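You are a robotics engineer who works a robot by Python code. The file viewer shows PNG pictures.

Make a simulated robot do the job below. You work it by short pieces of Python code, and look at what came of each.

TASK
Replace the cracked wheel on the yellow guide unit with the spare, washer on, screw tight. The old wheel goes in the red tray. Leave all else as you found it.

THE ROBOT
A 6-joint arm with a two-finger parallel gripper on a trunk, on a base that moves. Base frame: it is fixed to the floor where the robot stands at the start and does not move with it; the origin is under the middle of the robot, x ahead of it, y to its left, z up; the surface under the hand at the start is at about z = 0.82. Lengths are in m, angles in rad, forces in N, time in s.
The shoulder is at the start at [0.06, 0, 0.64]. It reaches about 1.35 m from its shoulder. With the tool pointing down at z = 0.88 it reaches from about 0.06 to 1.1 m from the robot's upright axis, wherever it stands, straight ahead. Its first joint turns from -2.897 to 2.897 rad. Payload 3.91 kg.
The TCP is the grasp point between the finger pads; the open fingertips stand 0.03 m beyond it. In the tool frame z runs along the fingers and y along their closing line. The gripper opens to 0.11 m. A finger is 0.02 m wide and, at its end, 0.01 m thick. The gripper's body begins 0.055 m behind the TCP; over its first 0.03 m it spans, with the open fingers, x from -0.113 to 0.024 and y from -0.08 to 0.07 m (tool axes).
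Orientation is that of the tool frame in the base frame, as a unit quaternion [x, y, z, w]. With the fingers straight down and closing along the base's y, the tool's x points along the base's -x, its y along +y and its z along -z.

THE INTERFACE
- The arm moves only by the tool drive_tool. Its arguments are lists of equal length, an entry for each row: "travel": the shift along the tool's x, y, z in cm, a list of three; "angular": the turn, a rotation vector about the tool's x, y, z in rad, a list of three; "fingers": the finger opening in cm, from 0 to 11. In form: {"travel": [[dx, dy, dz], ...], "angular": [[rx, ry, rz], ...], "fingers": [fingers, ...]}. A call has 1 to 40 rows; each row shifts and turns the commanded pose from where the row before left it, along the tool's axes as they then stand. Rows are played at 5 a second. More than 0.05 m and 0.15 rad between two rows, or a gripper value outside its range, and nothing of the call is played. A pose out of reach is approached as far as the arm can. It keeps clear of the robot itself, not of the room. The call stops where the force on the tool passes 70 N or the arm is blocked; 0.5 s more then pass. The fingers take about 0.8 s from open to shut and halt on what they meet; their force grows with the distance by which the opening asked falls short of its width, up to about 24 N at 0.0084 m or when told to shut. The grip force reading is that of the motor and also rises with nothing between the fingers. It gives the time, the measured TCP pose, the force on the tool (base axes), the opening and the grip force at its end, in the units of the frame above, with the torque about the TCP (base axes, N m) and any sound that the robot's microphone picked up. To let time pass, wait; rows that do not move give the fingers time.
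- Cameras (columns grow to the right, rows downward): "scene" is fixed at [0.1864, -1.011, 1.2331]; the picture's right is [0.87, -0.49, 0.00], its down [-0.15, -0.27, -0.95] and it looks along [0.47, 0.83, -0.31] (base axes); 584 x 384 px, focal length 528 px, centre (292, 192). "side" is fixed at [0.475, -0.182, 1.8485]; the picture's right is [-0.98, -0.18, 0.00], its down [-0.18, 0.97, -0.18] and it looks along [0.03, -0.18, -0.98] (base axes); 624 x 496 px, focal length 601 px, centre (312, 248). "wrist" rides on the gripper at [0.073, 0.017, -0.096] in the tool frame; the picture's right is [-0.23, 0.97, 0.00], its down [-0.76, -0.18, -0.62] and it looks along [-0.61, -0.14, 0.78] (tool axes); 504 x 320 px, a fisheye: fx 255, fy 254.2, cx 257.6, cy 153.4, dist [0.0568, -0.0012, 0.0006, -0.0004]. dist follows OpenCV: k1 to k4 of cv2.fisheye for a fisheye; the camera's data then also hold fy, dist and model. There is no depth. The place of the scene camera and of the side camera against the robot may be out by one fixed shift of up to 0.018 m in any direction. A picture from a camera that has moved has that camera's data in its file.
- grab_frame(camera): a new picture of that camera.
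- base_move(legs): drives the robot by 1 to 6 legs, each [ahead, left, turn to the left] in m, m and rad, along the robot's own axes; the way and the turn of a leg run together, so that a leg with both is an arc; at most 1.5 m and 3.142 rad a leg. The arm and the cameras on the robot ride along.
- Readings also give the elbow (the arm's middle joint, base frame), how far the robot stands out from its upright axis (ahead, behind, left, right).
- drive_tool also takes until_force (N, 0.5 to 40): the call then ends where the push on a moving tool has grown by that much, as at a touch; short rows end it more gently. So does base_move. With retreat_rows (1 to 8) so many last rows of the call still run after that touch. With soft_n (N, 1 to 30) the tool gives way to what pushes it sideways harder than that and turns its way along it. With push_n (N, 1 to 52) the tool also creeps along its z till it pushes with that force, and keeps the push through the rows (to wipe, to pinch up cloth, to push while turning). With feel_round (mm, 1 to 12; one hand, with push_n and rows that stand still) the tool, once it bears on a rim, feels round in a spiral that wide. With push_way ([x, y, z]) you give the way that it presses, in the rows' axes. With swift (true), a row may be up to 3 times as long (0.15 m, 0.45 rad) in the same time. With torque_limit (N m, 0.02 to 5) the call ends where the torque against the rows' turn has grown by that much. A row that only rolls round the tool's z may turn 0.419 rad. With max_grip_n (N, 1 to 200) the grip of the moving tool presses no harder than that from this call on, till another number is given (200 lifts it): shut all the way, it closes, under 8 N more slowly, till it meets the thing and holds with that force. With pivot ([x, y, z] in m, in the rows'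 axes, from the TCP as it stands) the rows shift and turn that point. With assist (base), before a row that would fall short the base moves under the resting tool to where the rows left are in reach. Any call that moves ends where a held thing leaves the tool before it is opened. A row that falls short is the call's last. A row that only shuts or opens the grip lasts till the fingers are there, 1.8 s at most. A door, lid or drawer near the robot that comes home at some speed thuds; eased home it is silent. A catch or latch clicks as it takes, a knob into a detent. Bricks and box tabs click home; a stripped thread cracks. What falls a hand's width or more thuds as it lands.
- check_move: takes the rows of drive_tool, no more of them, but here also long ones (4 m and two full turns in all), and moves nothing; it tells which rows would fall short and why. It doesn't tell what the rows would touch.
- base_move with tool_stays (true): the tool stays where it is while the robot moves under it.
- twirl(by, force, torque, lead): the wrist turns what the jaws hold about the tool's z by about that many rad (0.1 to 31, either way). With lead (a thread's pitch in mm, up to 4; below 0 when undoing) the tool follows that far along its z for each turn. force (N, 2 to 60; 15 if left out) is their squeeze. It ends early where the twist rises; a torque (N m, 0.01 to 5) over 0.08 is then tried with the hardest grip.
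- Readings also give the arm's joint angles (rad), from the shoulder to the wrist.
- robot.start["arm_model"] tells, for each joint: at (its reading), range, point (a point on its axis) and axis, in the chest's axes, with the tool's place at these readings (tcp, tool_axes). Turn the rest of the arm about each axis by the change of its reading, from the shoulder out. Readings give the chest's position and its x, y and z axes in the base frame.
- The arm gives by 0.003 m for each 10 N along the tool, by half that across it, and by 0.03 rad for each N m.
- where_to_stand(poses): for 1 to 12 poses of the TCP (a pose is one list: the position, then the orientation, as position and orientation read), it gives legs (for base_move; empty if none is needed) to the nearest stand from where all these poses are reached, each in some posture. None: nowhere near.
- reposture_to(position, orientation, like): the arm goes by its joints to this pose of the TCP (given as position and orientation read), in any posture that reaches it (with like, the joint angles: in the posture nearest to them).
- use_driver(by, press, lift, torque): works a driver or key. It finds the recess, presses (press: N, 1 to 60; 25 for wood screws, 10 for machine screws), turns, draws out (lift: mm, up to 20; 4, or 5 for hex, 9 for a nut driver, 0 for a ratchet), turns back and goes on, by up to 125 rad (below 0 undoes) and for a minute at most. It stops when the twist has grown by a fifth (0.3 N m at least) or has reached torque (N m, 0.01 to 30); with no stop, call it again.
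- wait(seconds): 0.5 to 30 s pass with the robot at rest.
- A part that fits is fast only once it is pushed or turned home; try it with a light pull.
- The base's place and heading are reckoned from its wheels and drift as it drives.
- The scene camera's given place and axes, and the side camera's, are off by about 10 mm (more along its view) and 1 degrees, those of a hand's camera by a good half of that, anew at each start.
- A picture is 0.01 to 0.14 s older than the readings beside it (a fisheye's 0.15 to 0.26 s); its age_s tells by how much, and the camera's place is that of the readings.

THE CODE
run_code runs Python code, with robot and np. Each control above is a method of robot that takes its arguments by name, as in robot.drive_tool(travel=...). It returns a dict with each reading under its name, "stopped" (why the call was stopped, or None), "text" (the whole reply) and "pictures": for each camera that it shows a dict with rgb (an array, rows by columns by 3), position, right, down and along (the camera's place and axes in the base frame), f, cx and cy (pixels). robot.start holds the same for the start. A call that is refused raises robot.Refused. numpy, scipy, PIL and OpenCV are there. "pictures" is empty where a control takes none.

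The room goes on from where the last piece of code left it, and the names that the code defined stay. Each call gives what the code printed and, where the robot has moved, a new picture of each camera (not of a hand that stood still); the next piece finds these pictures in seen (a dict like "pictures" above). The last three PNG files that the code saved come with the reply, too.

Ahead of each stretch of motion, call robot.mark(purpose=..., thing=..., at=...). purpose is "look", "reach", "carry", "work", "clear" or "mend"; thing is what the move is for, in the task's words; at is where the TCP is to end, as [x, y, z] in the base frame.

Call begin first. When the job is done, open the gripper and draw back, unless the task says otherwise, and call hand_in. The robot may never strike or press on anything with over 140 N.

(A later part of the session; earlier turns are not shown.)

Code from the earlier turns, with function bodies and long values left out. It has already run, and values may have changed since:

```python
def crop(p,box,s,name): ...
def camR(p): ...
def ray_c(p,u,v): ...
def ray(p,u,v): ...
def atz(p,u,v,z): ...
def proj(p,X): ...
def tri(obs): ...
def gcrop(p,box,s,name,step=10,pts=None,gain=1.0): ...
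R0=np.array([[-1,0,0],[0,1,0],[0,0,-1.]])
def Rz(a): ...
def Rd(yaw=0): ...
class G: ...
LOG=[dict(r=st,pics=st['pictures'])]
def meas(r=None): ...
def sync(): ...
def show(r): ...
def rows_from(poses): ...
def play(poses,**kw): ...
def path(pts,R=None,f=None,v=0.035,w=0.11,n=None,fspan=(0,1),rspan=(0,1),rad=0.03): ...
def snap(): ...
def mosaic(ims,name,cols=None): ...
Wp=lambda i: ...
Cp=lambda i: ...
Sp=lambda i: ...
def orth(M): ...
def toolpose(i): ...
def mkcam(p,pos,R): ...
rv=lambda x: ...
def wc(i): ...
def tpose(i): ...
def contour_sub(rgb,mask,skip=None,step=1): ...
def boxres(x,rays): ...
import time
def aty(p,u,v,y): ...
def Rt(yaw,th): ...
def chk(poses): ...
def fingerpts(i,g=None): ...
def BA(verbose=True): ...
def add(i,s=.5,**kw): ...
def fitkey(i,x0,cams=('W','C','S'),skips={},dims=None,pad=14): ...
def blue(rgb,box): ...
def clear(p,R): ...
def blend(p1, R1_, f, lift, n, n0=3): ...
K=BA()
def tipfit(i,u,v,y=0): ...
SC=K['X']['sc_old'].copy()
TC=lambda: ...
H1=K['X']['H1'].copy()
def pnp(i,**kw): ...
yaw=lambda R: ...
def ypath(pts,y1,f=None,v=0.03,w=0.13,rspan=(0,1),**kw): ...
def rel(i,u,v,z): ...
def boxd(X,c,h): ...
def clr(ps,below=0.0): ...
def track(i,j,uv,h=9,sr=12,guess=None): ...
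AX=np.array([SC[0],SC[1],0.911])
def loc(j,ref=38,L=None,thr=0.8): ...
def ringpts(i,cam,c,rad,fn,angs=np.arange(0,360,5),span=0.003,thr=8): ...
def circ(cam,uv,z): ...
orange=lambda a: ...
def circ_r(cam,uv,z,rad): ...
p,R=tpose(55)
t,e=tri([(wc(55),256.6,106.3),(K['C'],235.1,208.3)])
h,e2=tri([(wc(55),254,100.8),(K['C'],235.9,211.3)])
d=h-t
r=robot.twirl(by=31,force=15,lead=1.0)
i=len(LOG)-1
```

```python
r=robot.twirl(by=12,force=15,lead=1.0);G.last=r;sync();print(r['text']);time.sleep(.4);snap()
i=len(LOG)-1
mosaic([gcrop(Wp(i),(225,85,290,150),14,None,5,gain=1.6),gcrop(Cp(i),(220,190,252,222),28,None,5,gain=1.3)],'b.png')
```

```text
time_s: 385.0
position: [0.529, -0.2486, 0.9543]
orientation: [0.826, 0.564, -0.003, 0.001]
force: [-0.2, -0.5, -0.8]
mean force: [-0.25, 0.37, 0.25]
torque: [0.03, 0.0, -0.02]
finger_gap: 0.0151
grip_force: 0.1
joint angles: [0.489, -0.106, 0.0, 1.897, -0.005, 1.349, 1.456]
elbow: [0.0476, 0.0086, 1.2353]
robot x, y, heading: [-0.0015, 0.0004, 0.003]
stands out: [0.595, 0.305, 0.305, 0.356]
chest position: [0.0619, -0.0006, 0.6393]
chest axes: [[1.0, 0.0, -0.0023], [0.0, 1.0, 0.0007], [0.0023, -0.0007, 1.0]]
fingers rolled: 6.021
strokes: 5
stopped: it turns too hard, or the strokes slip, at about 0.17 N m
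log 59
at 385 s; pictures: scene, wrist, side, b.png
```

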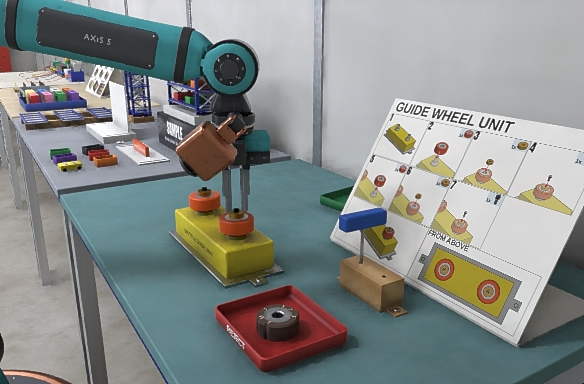

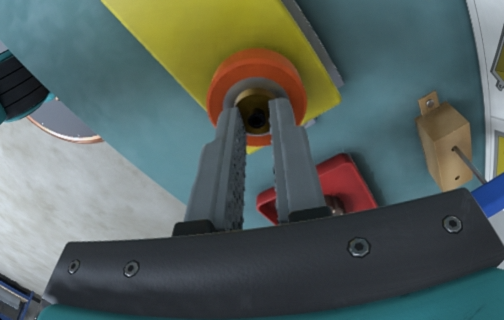

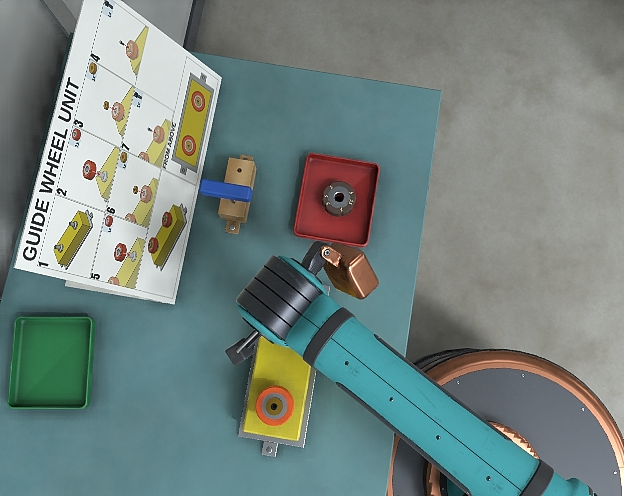

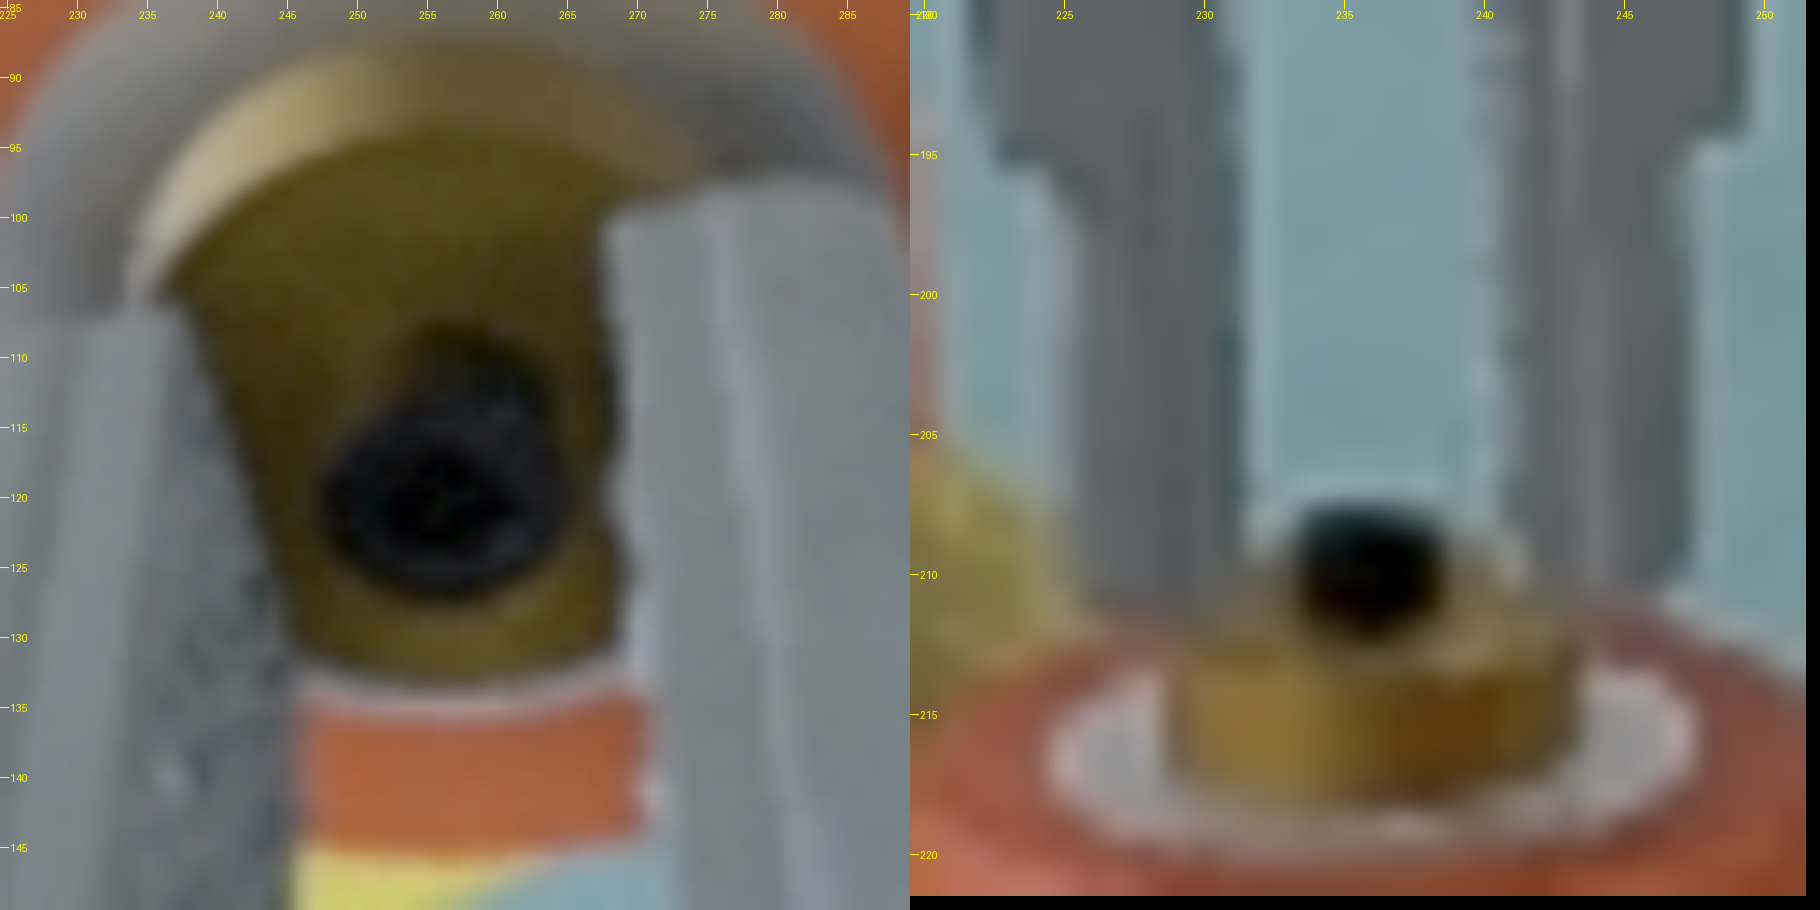

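```python
G.cp,G.cR=toolpose(59);G.f=1.5
robot.mark(purpose='reach',thing='hex key',at=[0.664,-0.420,0.935])
ps=ypath([G.cp+[0,0,0.06],[0.6635,-0.420,1.012]],0.03,f=4.5,fspan=(0.03,.4),rspan=(0.1,.95),rad=0.03)
r=play(ps,max_grip_n=200);snap()
i=len(LOG)-1
L15={'H2':((203.4,66.8),0),'bB':((192,91),0),'bD':((288,72.2),0),'btab':((293,39.2),0),'pw1':((146.3,156.7),0),'pt1':((119,161.3),0),'bA':((178.3,50.6),0)}
p,R=loc(i,15,L15)
kx,cc=fitkey(i,np.r_[H1+[0,0,.071],0,0,0.03],cams=('W','C'))
gcrop(Cp(-1),(320,170,420,290),8,'b.png',pts=cc['C'])
```

```text
t 389.4 pos [ 0.6632 -0.4208  1.0106] rot [0.002 0.    0.03 ] F [0.4, 0.2, -1.0] T [-0.02, -0.02, 0.01] gap 0.0442 grip 0.0 stopped None {'joint angles': [0.611, 0.23, 0.0, 1.4, 0.002, 1.506, -0.641], "joints allow a turn about the tool's z of": [3.491, -2.269]}
log 60
{'H2': array([198.8,  70.5]), 'bB': array([188.,  95.]), 'bD': array([284.6,  73.3]), 'btab': array([288.4,  39.6]), 'pw1': array([145. , 161.6]), 'pt1': array([117.8, 167. ]), 'bA': array([173.1,  54.8])}
pnp [-0.0012  0.0019  0.     -0.0053  0.0032  0.0002] res 0.5790925851417796 pose [ 0.6619 -0.419   1.0112] [0.008  0.0028 0.0306]
key [ 0.6659 -0.4188  0.9354 -0.0095  0.0199  0.0204] [np.float64(0.17), np.float64(0.22)]
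at 389 s; pictures: scene, wrist, side, b.png
```

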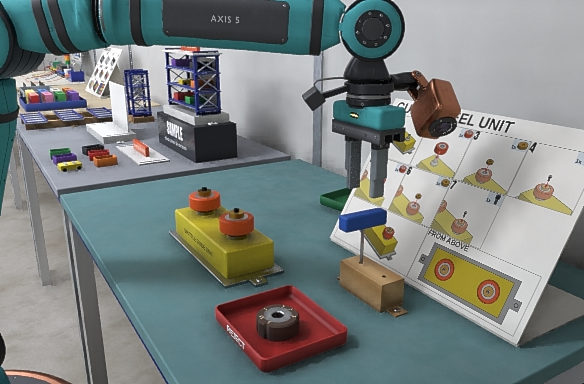

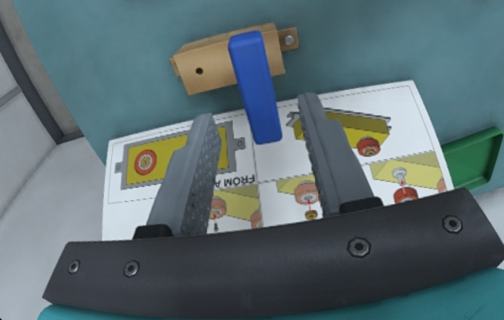

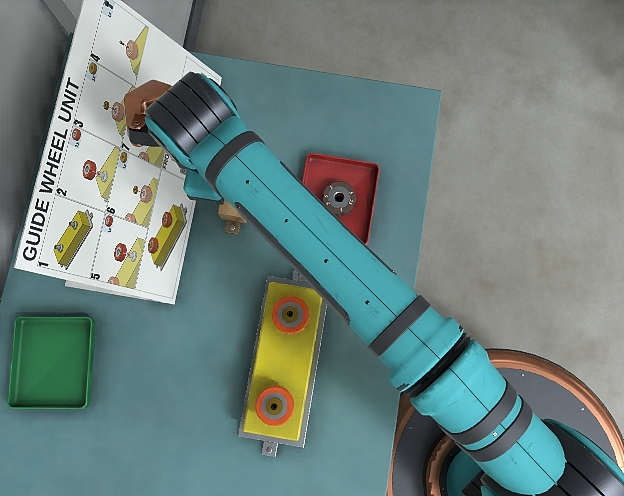

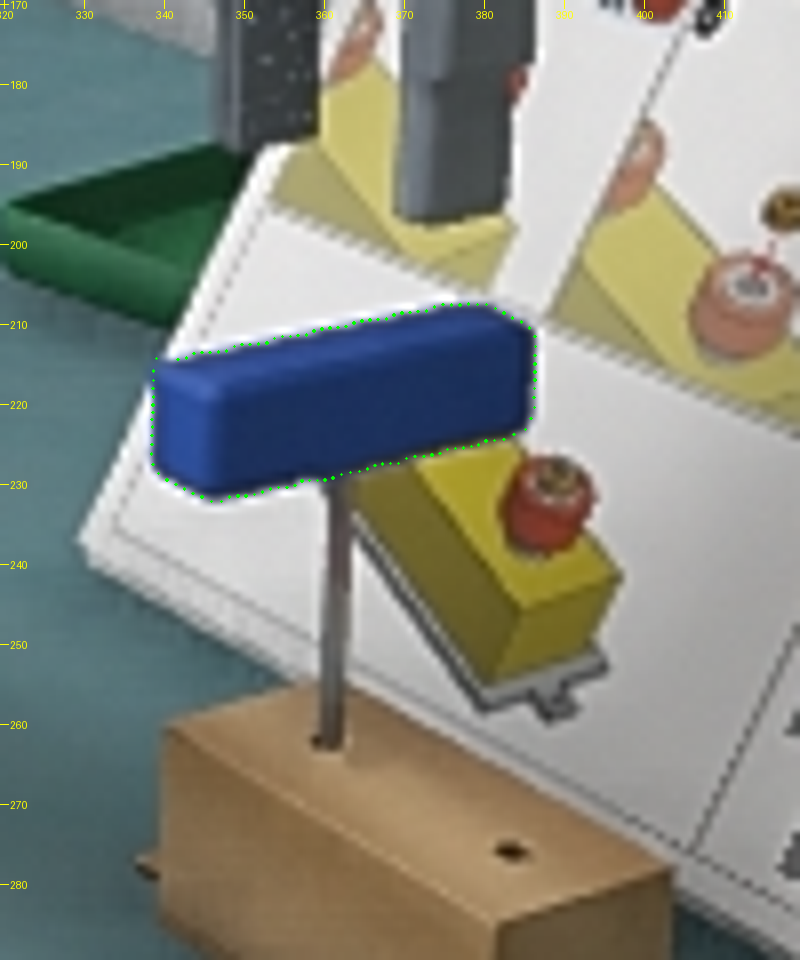

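```python
G.cp,G.cR=(p+G.cp)/2,orth(R+G.cR)
Rk=rv([0.0,0.025,0.022])@R0
pk=np.array([0.6656,-0.4198,0.9354])
r=play(path([pk+[0.001,0,0.05],pk],R=Rk,rspan=(0,.6),v=0.02))
r=play([(G.cp,G.cR,0)]*3); snap()
assert 0.019<r['finger_gap']<0.024
robot.mark(purpose='carry',thing='hex key',at=[0.528,-0.248,1.041])
r=play(path([[0.6632,-0.4198,0.945],[0.6632,-0.4198,0.995]],R=Rd(0.022),rspan=(0,.16),v=0.005,rad=0.003),until_force=6); snap()
assert not r['stopped']
r=play(path([[0.650,-0.405,1.056],[0.531,-0.252,1.056],[0.5285,-0.2485,1.044]],v=0.018,rad=0.04)); snap()
i=len(LOG)-1
L18={'H2':((140.2,163.8),0),'H1':((171.4,157.1),0),'utab':((209.2,42.3),0),'pw1':((118.9,210),0),'pw2':((153.7,205.8),0),'sc_good':((428.2,27.3),0),'btab':((199.5,135.3),0)}
L18.pop('H2')
p,R=loc(i,18,L18)
uv=ringpts(i,wc(i),AX,0.0192,orange,span=.005);print(len(uv))
mosaic([gcrop(Wp(i),(215,5,295,85),9,None,5,gain=1.4,pts=uv),gcrop(Cp(i),(222,190,252,222),22,None,5,gain=1.5,pts=proj(K['C'],[SC+[0,0,.008],SC]))],'b.png')
```

```text
t 391.1 pos [ 0.666 -0.421  0.934] rot [-0.006  0.018  0.02 ] F [-1.0, -0.8, -0.3] T [0.01, -0.01, 0.03] gap 0.0442 grip 0.1 stopped None {'joint angles': [0.604, 0.246, 0.0, 1.518, -0.016, 1.382, -0.62], "joints allow a turn about the tool's z of": [3.491, -2.269]}
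t 392.0 pos [ 0.6663 -0.421   0.9342] rot [-0.004  0.018  0.018] F [-0.6, -0.3, 2.0] T [0.04, 0.0, 0.0] gap 0.0216 grip 24.2 stopped None {'mean force': [-0.2, 0.27, 0.72], 'joint angles': [0.604, 0.248, 0.0, 1.517, -0.014, 1.386, -0.62], "joints allow a turn about the tool's z of": [3.491, -2.269]}
log 61
t 395.3 pos [ 0.6642 -0.4208  0.9938] rot [-0.006  0.     0.02 ] F [-0.3, -0.6, -0.3] T [0.0, 0.03, 0.0] gap 0.0216 grip 24.2 stopped None {'joint angles': [0.607, 0.232, 0.0, 1.428, -0.005, 1.475, -0.627], "joints allow a turn about the tool's z of": [3.491, -2.269]}
log 62
t 399.1 pos [ 0.5296 -0.2484  1.0414] rot [-0.006  0.     0.02 ] F [0.1, 0.1, -0.6] T [0.01, 0.01, -0.02] gap 0.0216 grip 24.4 stopped None {'joint angles': [0.487, -0.115, 0.0, 1.742, -0.005, 1.508, -0.506], "joints allow a turn about the tool's z of": [3.491, -2.443]}
log 63
{'H1': array([161.8, 164. ]), 'utab': array([196.5,  51.7]), 'pw1': array([112.8, 213.8]), 'pw2': array([146.3, 210.4]), 'sc_good': array([414.9,  37.1]), 'btab': array([190.3, 142. ])}
pnp [-0.0002  0.0002  0.001   0.0023 -0.0026  0.0018] res 0.9918874437005627 pose [ 0.5292 -0.2487  1.0437] [-0.0067 -0.0019  0.0167]
52
at 399 s; pictures: scene, wrist, side, b.png
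```

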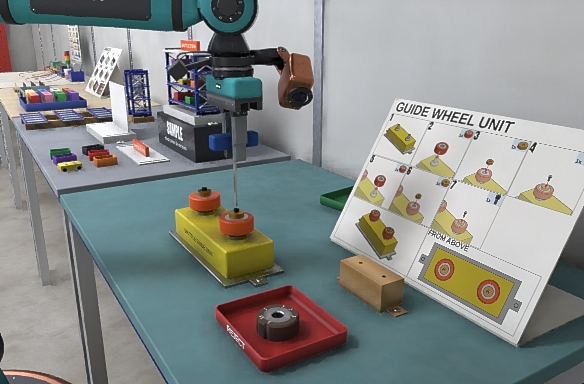

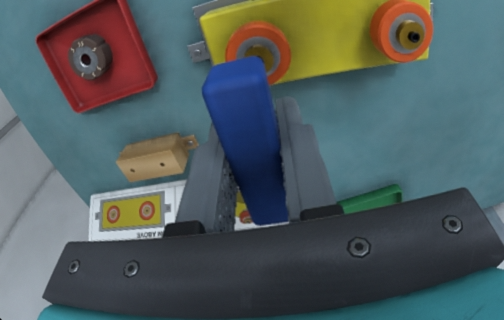

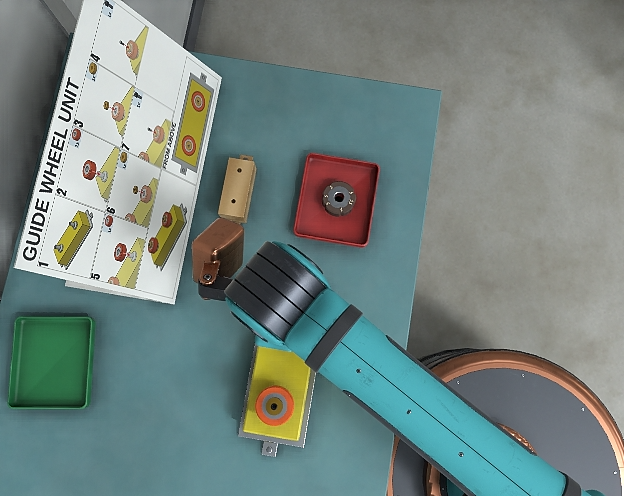

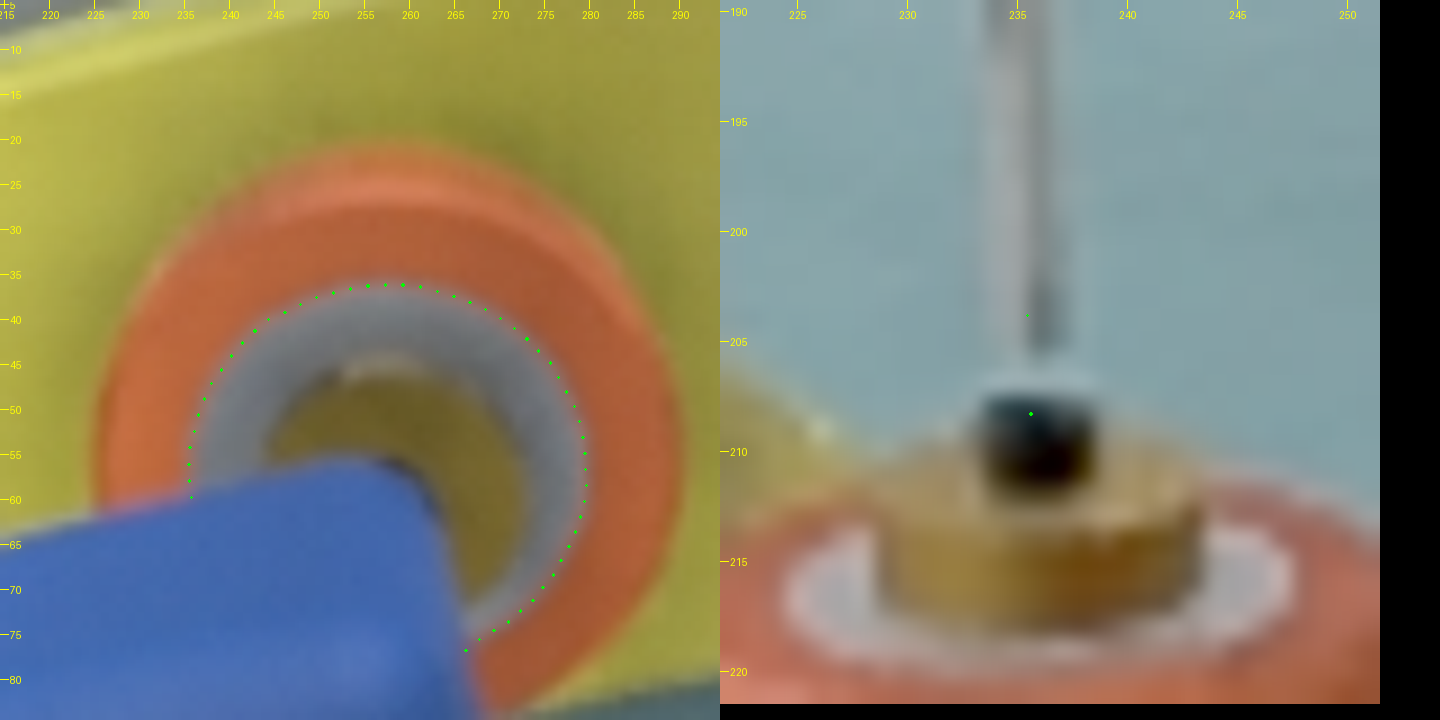

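```python
hb=circ_r(TC(),uv,p[2]-0.911,0.0192)[0];tt=tipfit(63,235.4,205.3);print(hb,tt,p+R@tt-SC)
assert abs(hb[1])<0.0018
robot.mark(purpose='work',thing='screw',at=(G.cp+[0,0,-0.008]).tolist())
r=robot.use_driver(by=6.3,press=10,lift=5,torque=1.0);G.last=r;sync();print(r['text']);time.sleep(.3);snap()
mosaic([gcrop(Wp(-1),(170,10,330,230),4,None,20,gain=1.2),gcrop(Cp(-1),(200,115,275,235),8,None,10,gain=1.3)],'b.png')
```

```text
[0.0013 0.0012] [ 0.0025 -0.      0.1129] [-0.0009 -0.0015  0.006 ]
time_s: 420.1
position: [0.5278, -0.2481, 1.0343]
orientation: [0.624, 0.782, -0.007, 0.004]
force: [0.8, 0.0, 0.0]
torque: [0.01, 0.01, 0.01]
finger_gap: 0.0216
grip_force: 23.9
joint angles: [0.483, -0.117, 0.0, 1.759, -0.014, 1.491, 0.864]
elbow: [0.0388, 0.0112, 1.2338]
robot x, y, heading: [-0.0015, 0.0004, 0.003]
stands out: [0.588, 0.305, 0.305, 0.37]
chest position: [0.0617, -0.0005, 0.6387]
chest axes: [[1.0, 0.0, -0.0023], [0.0, 1.0, 0.0007], [0.0023, -0.0007, 1.0]]
turned: 0.279
stopped: the grip bears no more twist
log 64
at 420 s; pictures: scene, wrist, side, b.png
```

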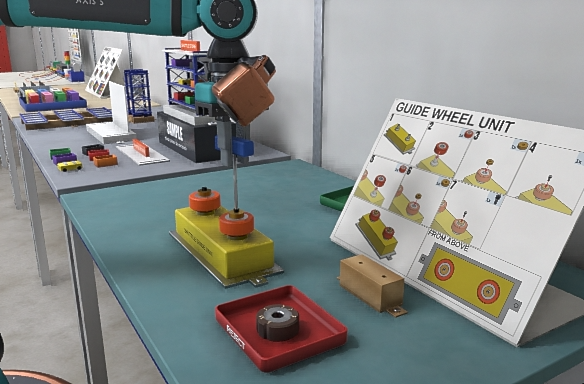

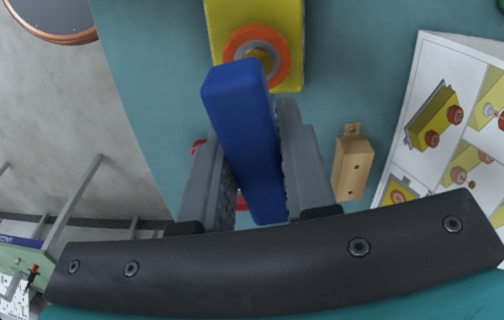

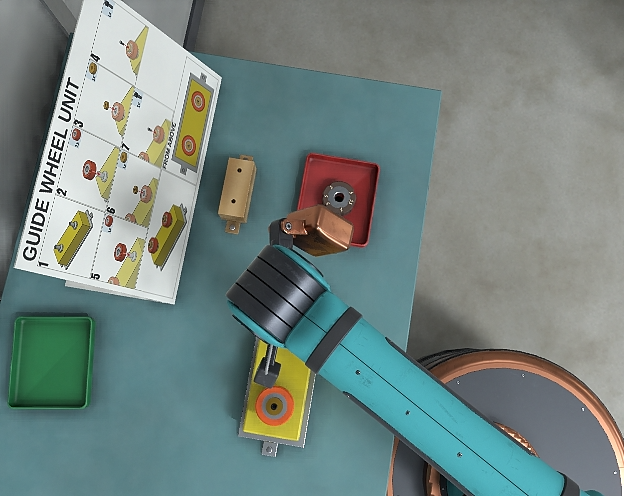

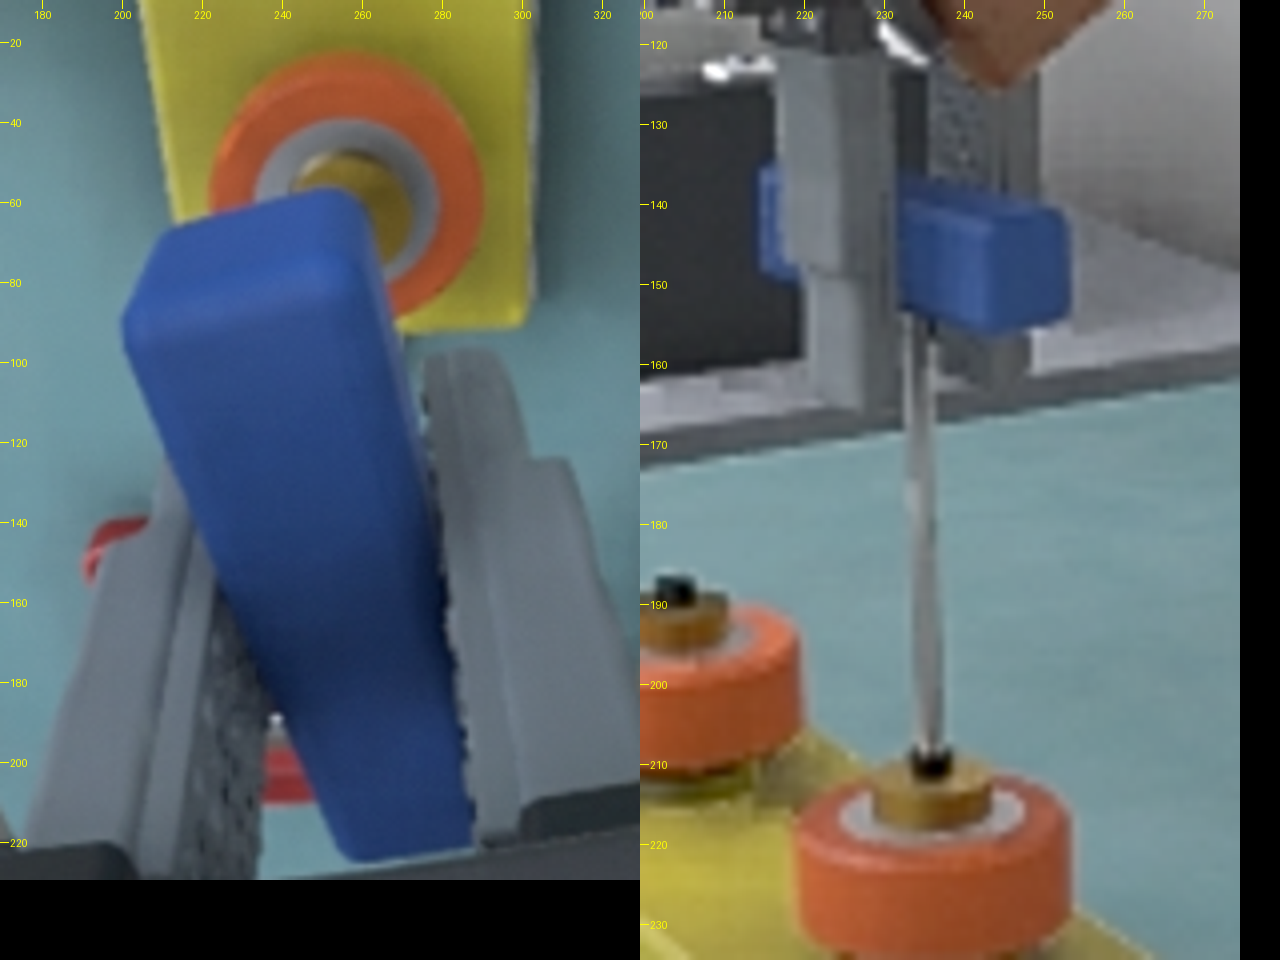

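```python
def twist(a,n,lim=0.9):
    r=robot.drive_tool(travel=[[0,0,0]]*n,angular=[[0,0,a/n]]*n,fingers=[0]*n,pivot=[0.002,0,0.112],**({'torque_limit':lim} if lim else {}));G.last=r;sync();show(r);return r
r=twist(0.14,7);time.sleep(.3);snap()
mosaic([gcrop(Wp(-2),(170,10,330,230),4,None,20,gain=1.2),gcrop(Wp(-1),(170,10,330,230),4,None,20,gain=1.2)],'b.png')
```

```text
t 422.6 pos [ 0.5277 -0.2483  1.0343] rot [-0.0109 -0.0088 -1.4576] F [0.2, -0.7, 1.2] T [0.08, 0.03, 0.64] gap 0.0216 grip 24.5 stopped None {'joint angles': [0.485, -0.117, 0.0, 1.761, -0.014, 1.491, 0.976], "joints allow a turn about the tool's z of": [1.92, -4.014]}
log 65
at 423 s; pictures: scene, wrist, side, b.png
```

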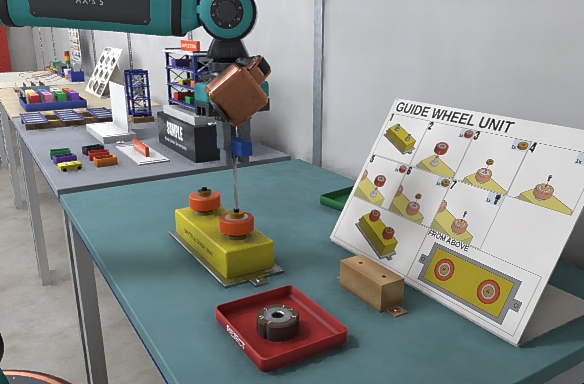

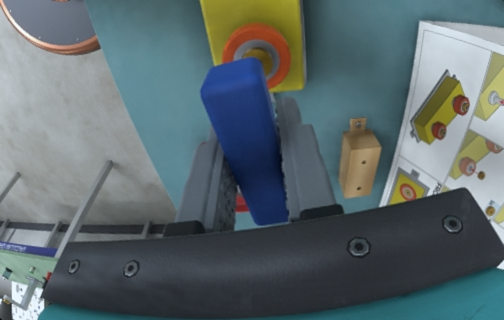

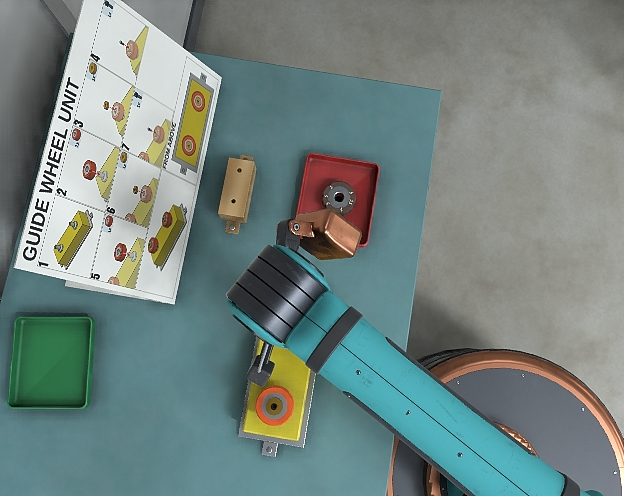

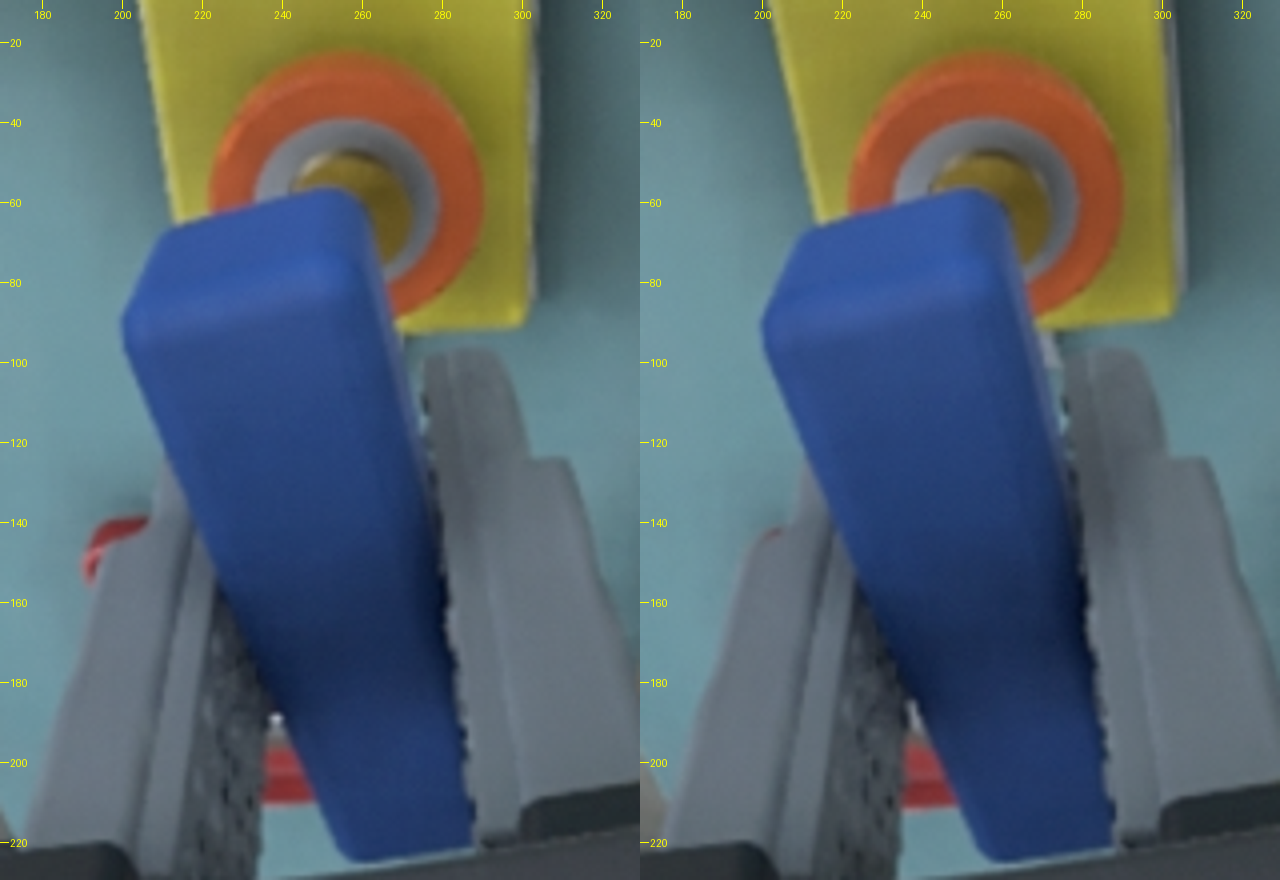

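```python
r=twist(0.04,3,lim=0.45);print(r.get('heard'));time.sleep(.3);snap()
for j in (-3,-2,-1):
    i=len(LOG)+j;q,sc=track(64,i,(352,129),h=8,sr=10,guess=(355,127));print(i,q,sc,np.arctan2(*(atz(TC(),*q,0.21)[:2])))
```

```text
t 423.5 pos [ 0.5278 -0.247   1.0339] rot [-0.0088 -0.0132 -1.5014] F [1.0, -1.5, 0.8] T [0.04, 0.07, 0.69] gap 0.0216 grip 23.6 stopped None {'joint angles': [0.487, -0.119, 0.0, 1.763, -0.01, 1.487, 1.014], "joints allow a turn about the tool's z of": [1.92, -4.014]}
None
log 66
64 [352. 129.] 0.9990823864936829 -0.9559851206363233
65 [357.375 124.375] 0.9290040135383606 -0.8996358578139582
66 [361.125 120.875] 0.9351343512535095 -0.8590573365297063
at 423 s; pictures: scene, wrist, side
```

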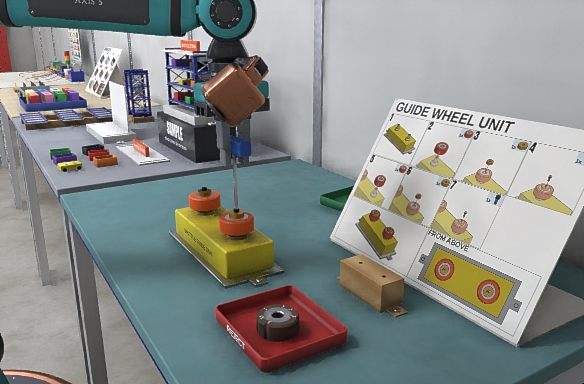

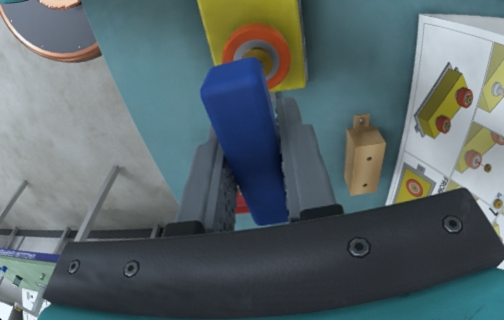

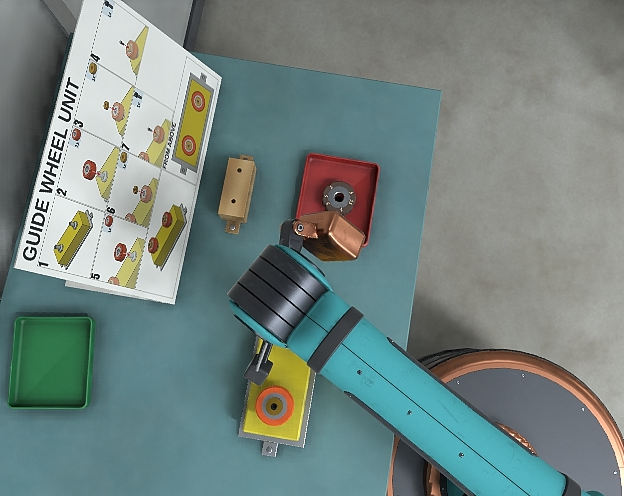

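```python
r=twist(0.14,6,lim=0.3);print(r.get('heard'));time.sleep(.3);snap()
mosaic([gcrop(Wp(-2),(170,10,330,230),4,None,20,gain=1.2),gcrop(Wp(-1),(170,10,330,230),4,None,20,gain=1.2)],'b.png')
```

```text
t 425.1 pos [ 0.5281 -0.2473  1.0339] rot [-0.0112 -0.0112 -1.6415] F [1.9, -1.1, 0.1] T [0.09, 0.07, 0.76] gap 0.0221 grip 23.9 stopped None {'joint angles': [0.487, -0.117, 0.0, 1.759, -0.01, 1.492, 1.155], "joints allow a turn about the tool's z of": [1.745, -4.189]}
None
log 67
at 425 s; pictures: scene, wrist, side, b.png
```

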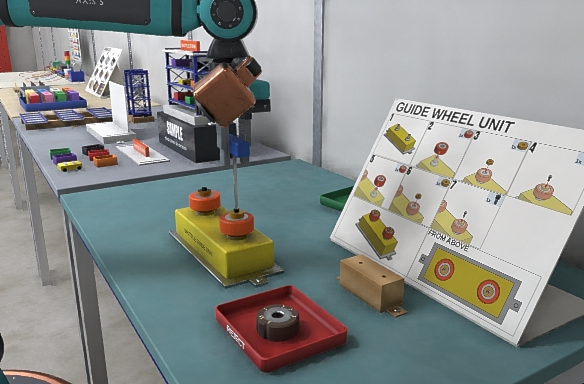

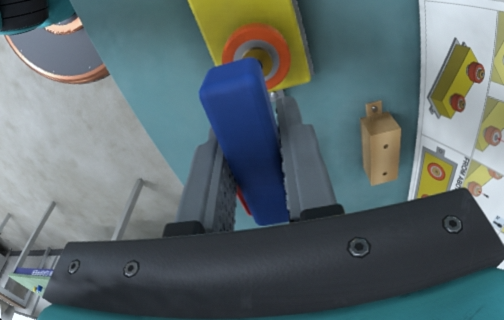

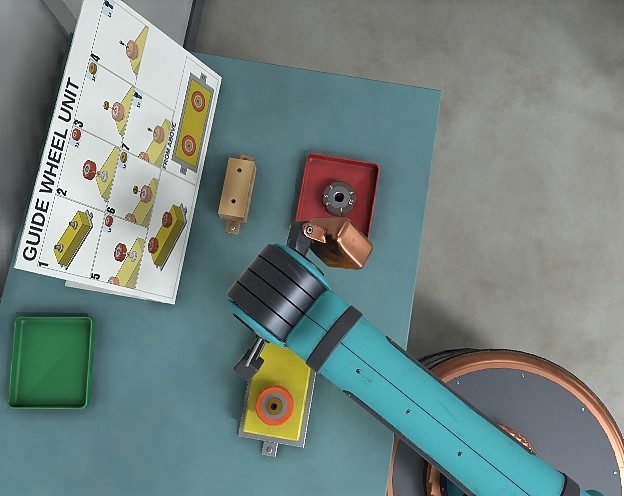

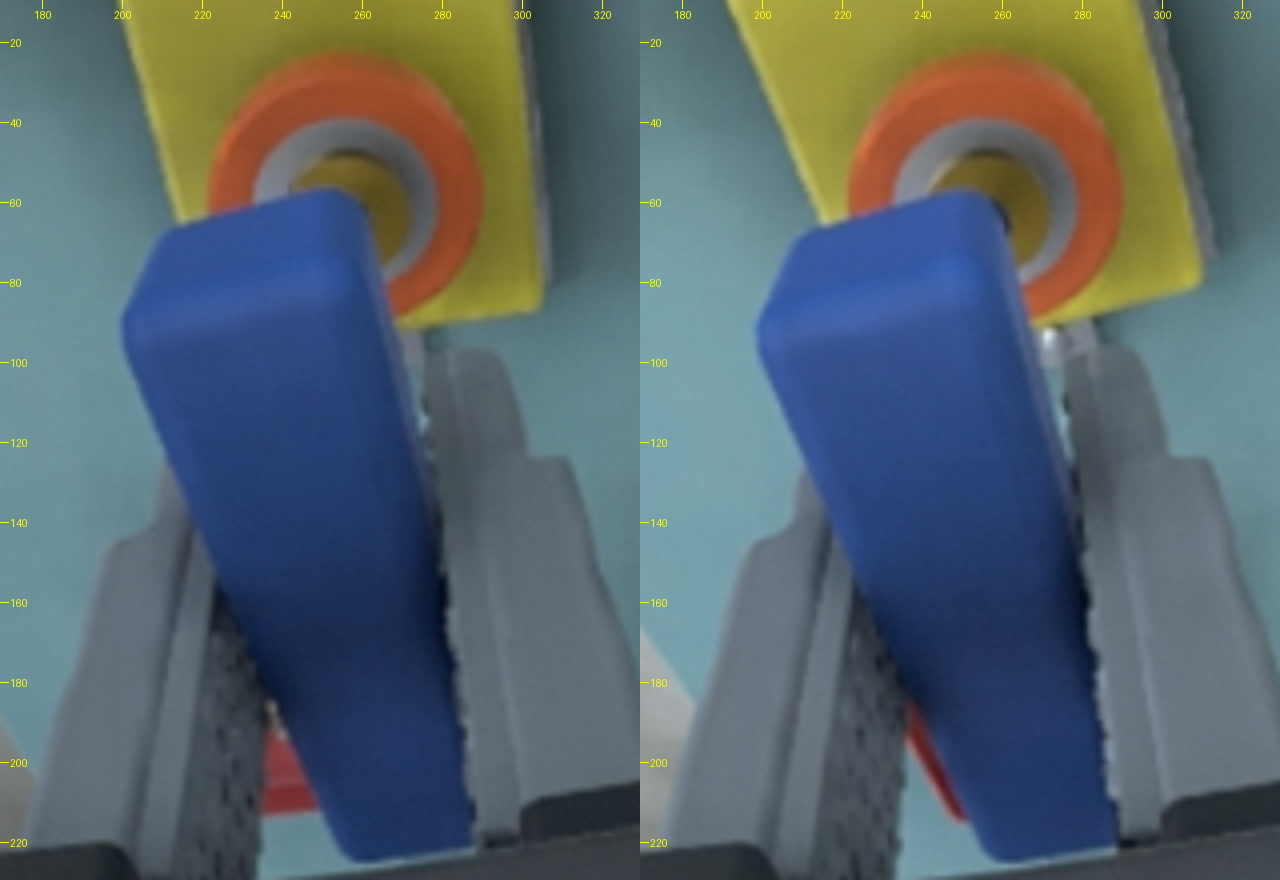

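```python
robot.mark(purpose='clear',thing='screw',at=(G.cp+[0,0,0.02]).tolist())
r=twist(-0.095,2,lim=None)
assert abs(r['torque'][2])<0.2
G.cp,G.cR=meas();G.f=0
r=play(path(G.cp+[0,0,0.014],v=0.004),until_force=6);snap()
assert not r['stopped']
G.cp,G.cR=toolpose(len(LOG)-1)
robot.mark(purpose='carry',thing='hex key',at=[0.664,-0.420,0.936])
r=play(path([G.cp+[0.003,-0.004,0.012],[0.655,-0.408,1.05],[0.6640,-0.4198,0.987]],R=Rd(0.028),rspan=(0.05,.85),v=0.018,w=0.13,rad=0.035)); snap()
i=len(LOG)-1
L22={'bB':((185,102.4),0),'bD':((289.7,78.4),0),'btab':((293.7,40.9),0),'pw1':((141.8,171.9),0),'pt1':((113.8,177.2),0),'bA':((167.3,60.5),0),'bC':((280.6,30.6),0)}
p,R=loc(i,22,L22)
mosaic([gcrop(Wp(i),(105,10,305,200),5,None,pts=proj(wc(i),[K['X'][n] for n in('H1','bA','bB','bC','bD','btab','pw1')])),gcrop(Cp(i),(345,230,375,270),22,None,5,pts=proj(K['C'],[H1,H1+[0,0,.011]]))],'b.png')
```

```text
t 425.8 pos [ 0.5278 -0.2474  1.0339] rot [-0.0067 -0.0089 -1.5722] F [0.3, 0.9, -0.3] T [-0.02, -0.03, 0.06] gap 0.0217 grip 24.4 stopped None {'joint angles': [0.487, -0.119, 0.0, 1.761, -0.01, 1.489, 1.086], "joints allow a turn about the tool's z of": [1.92, -4.014]}
t 427.1 pos [ 0.527  -0.2492  1.0362] rot [-0.0044 -0.0111 -1.5708] F [0.7, 0.3, 0.2] T [-0.02, -0.08, -0.01] gap 0.0217 grip 23.6 stopped stopped in row 4: the force on the tool changed by as much as was asked; the commanded pose now lies on the row's line, as far along as the tool got {'joint angles': [0.489, -0.119, 0.0, 1.758, -0.009, 1.492, 1.084], "joints allow a turn about the tool's z of": [1.92, -4.014], 'stopped in row 4': "the force on the tool changed by as much as was asked; the commanded pose now lies on the row's line, as far along as the tool got"}
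log 68
Traceback (most recent call last):
  File "code75", line 7, in <module>
    assert not r['stopped']
           ^^^^^^^^^^^^^^^^
AssertionError
at 427 s; pictures: scene, wrist, side
```

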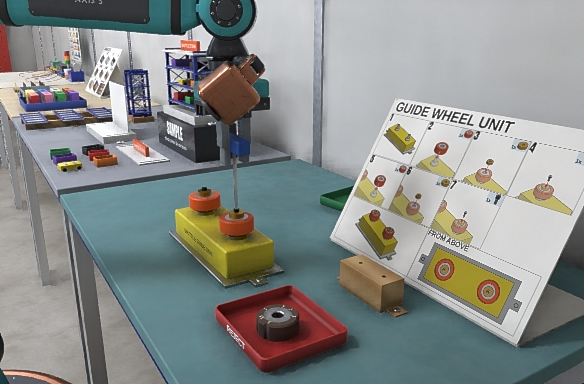

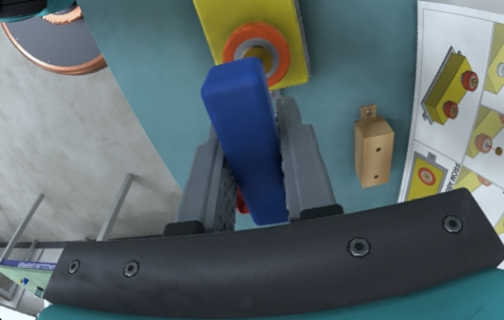

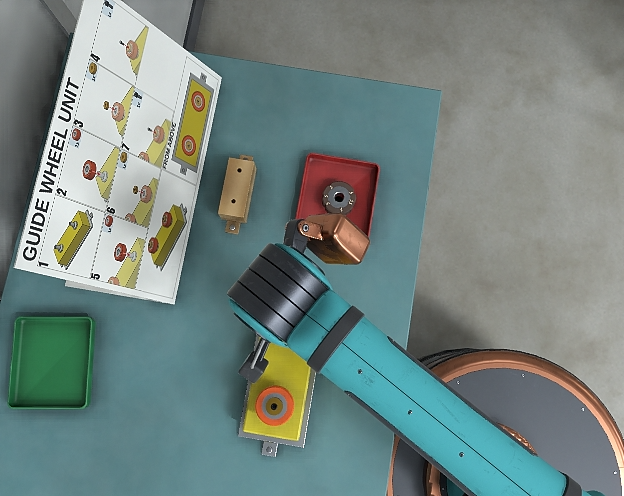

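```python
G.cp,G.cR=meas();G.f=0
r=play(path(G.cp+[0,0,0.011],R=G.cR@rv([0,0,-0.015]),rspan=(0,.1),v=0.002),until_force=8);snap()
mosaic([gcrop(Wp(-1),(170,10,330,230),4,None,20,gain=1.2),gcrop(Cp(-1),(200,115,275,235),8,None,10,gain=1.3)],'b.png')
```

```text
t 429.0 pos [ 0.5274 -0.2491  1.0447] rot [-0.0066 -0.0111 -1.551 ] F [0.0, 0.0, -0.5] T [-0.02, -0.01, 0.0] gap 0.0217 grip 24.4 stopped None {'joint angles': [0.487, -0.117, 0.0, 1.74, -0.01, 1.51, 1.065], "joints allow a turn about the tool's z of": [1.92, -4.014]}
log 69
at 429 s; pictures: scene, wrist, side, b.png
```

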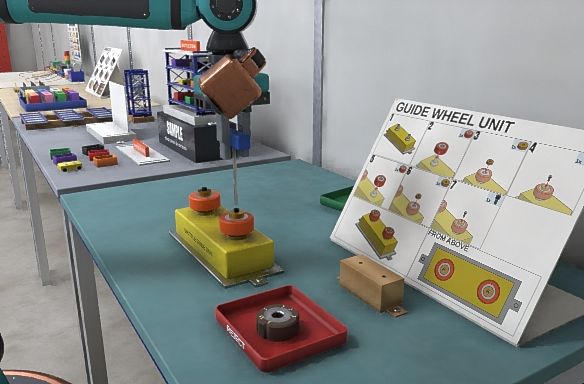

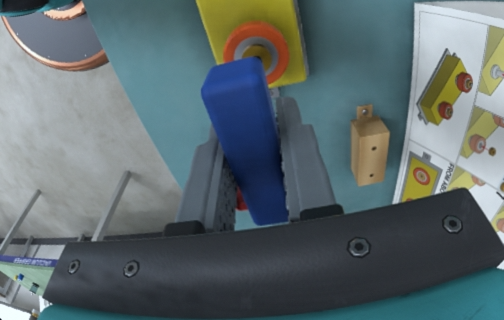

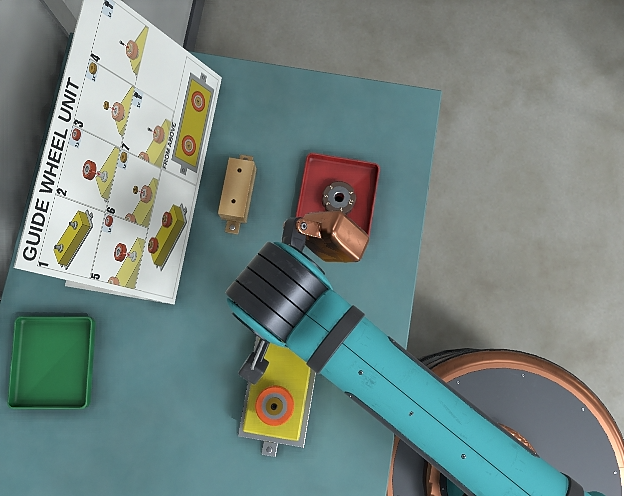

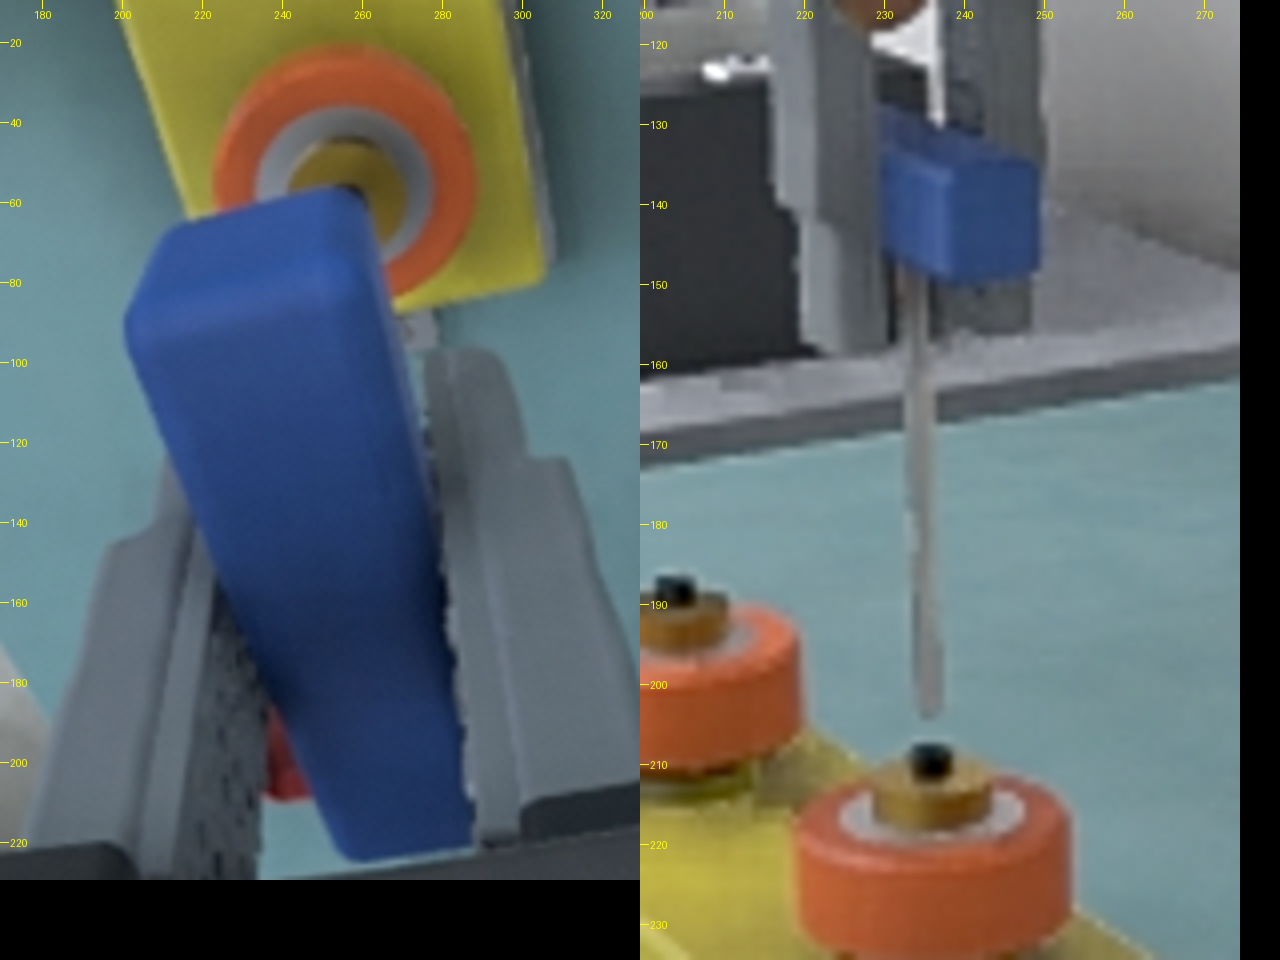

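```python
G.cp,G.cR=toolpose(len(LOG)-1)
robot.mark(purpose='carry',thing='hex key',at=[0.664,-0.420,0.936])
r=play(path([G.cp+[0.003,-0.004,0.015],[0.655,-0.408,1.05],[0.6640,-0.4198,0.987]],R=Rd(0.028),rspan=(0.05,.85),v=0.018,w=0.13,rad=0.035)); snap()
i=len(LOG)-1
L22={'bB':((185,102.4),0),'bD':((289.7,78.4),0),'btab':((293.7,40.9),0),'pw1':((141.8,171.9),0),'pt1':((113.8,177.2),0),'bA':((167.3,60.5),0),'bC':((280.6,30.6),0)}
p,R=loc(i,22,L22)
mosaic([gcrop(Wp(i),(105,10,305,200),5,None,pts=proj(wc(i),[K['X'][n] for n in('H1','bA','bB','bC','bD','btab','pw1')])),gcrop(Cp(i),(345,230,375,270),22,None,5,pts=proj(K['C'],[H1,H1+[0,0,.011]]))],'b.png')
```

```text
t 433.1 pos [ 0.6629 -0.4195  0.9873] rot [-0.006 -0.002  0.026] F [-0.2, -0.4, -0.9] T [0.01, 0.04, -0.02] gap 0.0217 grip 24.2 stopped None {'joint angles': [0.607, 0.23, 0.0, 1.443, -0.003, 1.459, -0.634], "joints allow a turn about the tool's z of": [3.491, -2.269]}
log 70
{'bB': array([185.1, 102. ]), 'bD': array([289.5,  79.1]), 'btab': array([293.6,  41.6]), 'pw1': array([141.4, 171.1]), 'pt1': array([113.3, 176.1]), 'bA': array([167.7,  60.2]), 'bC': array([281. ,  31.4])}
pnp [ 0.0001  0.0003  0.0008  0.0007 -0.0023  0.0001] res 0.5132429024446878 pose [ 0.6631 -0.4195  0.9887] [-0.0056 -0.0031  0.0255]
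at 433 s; pictures: scene, wrist, side, b.png
```

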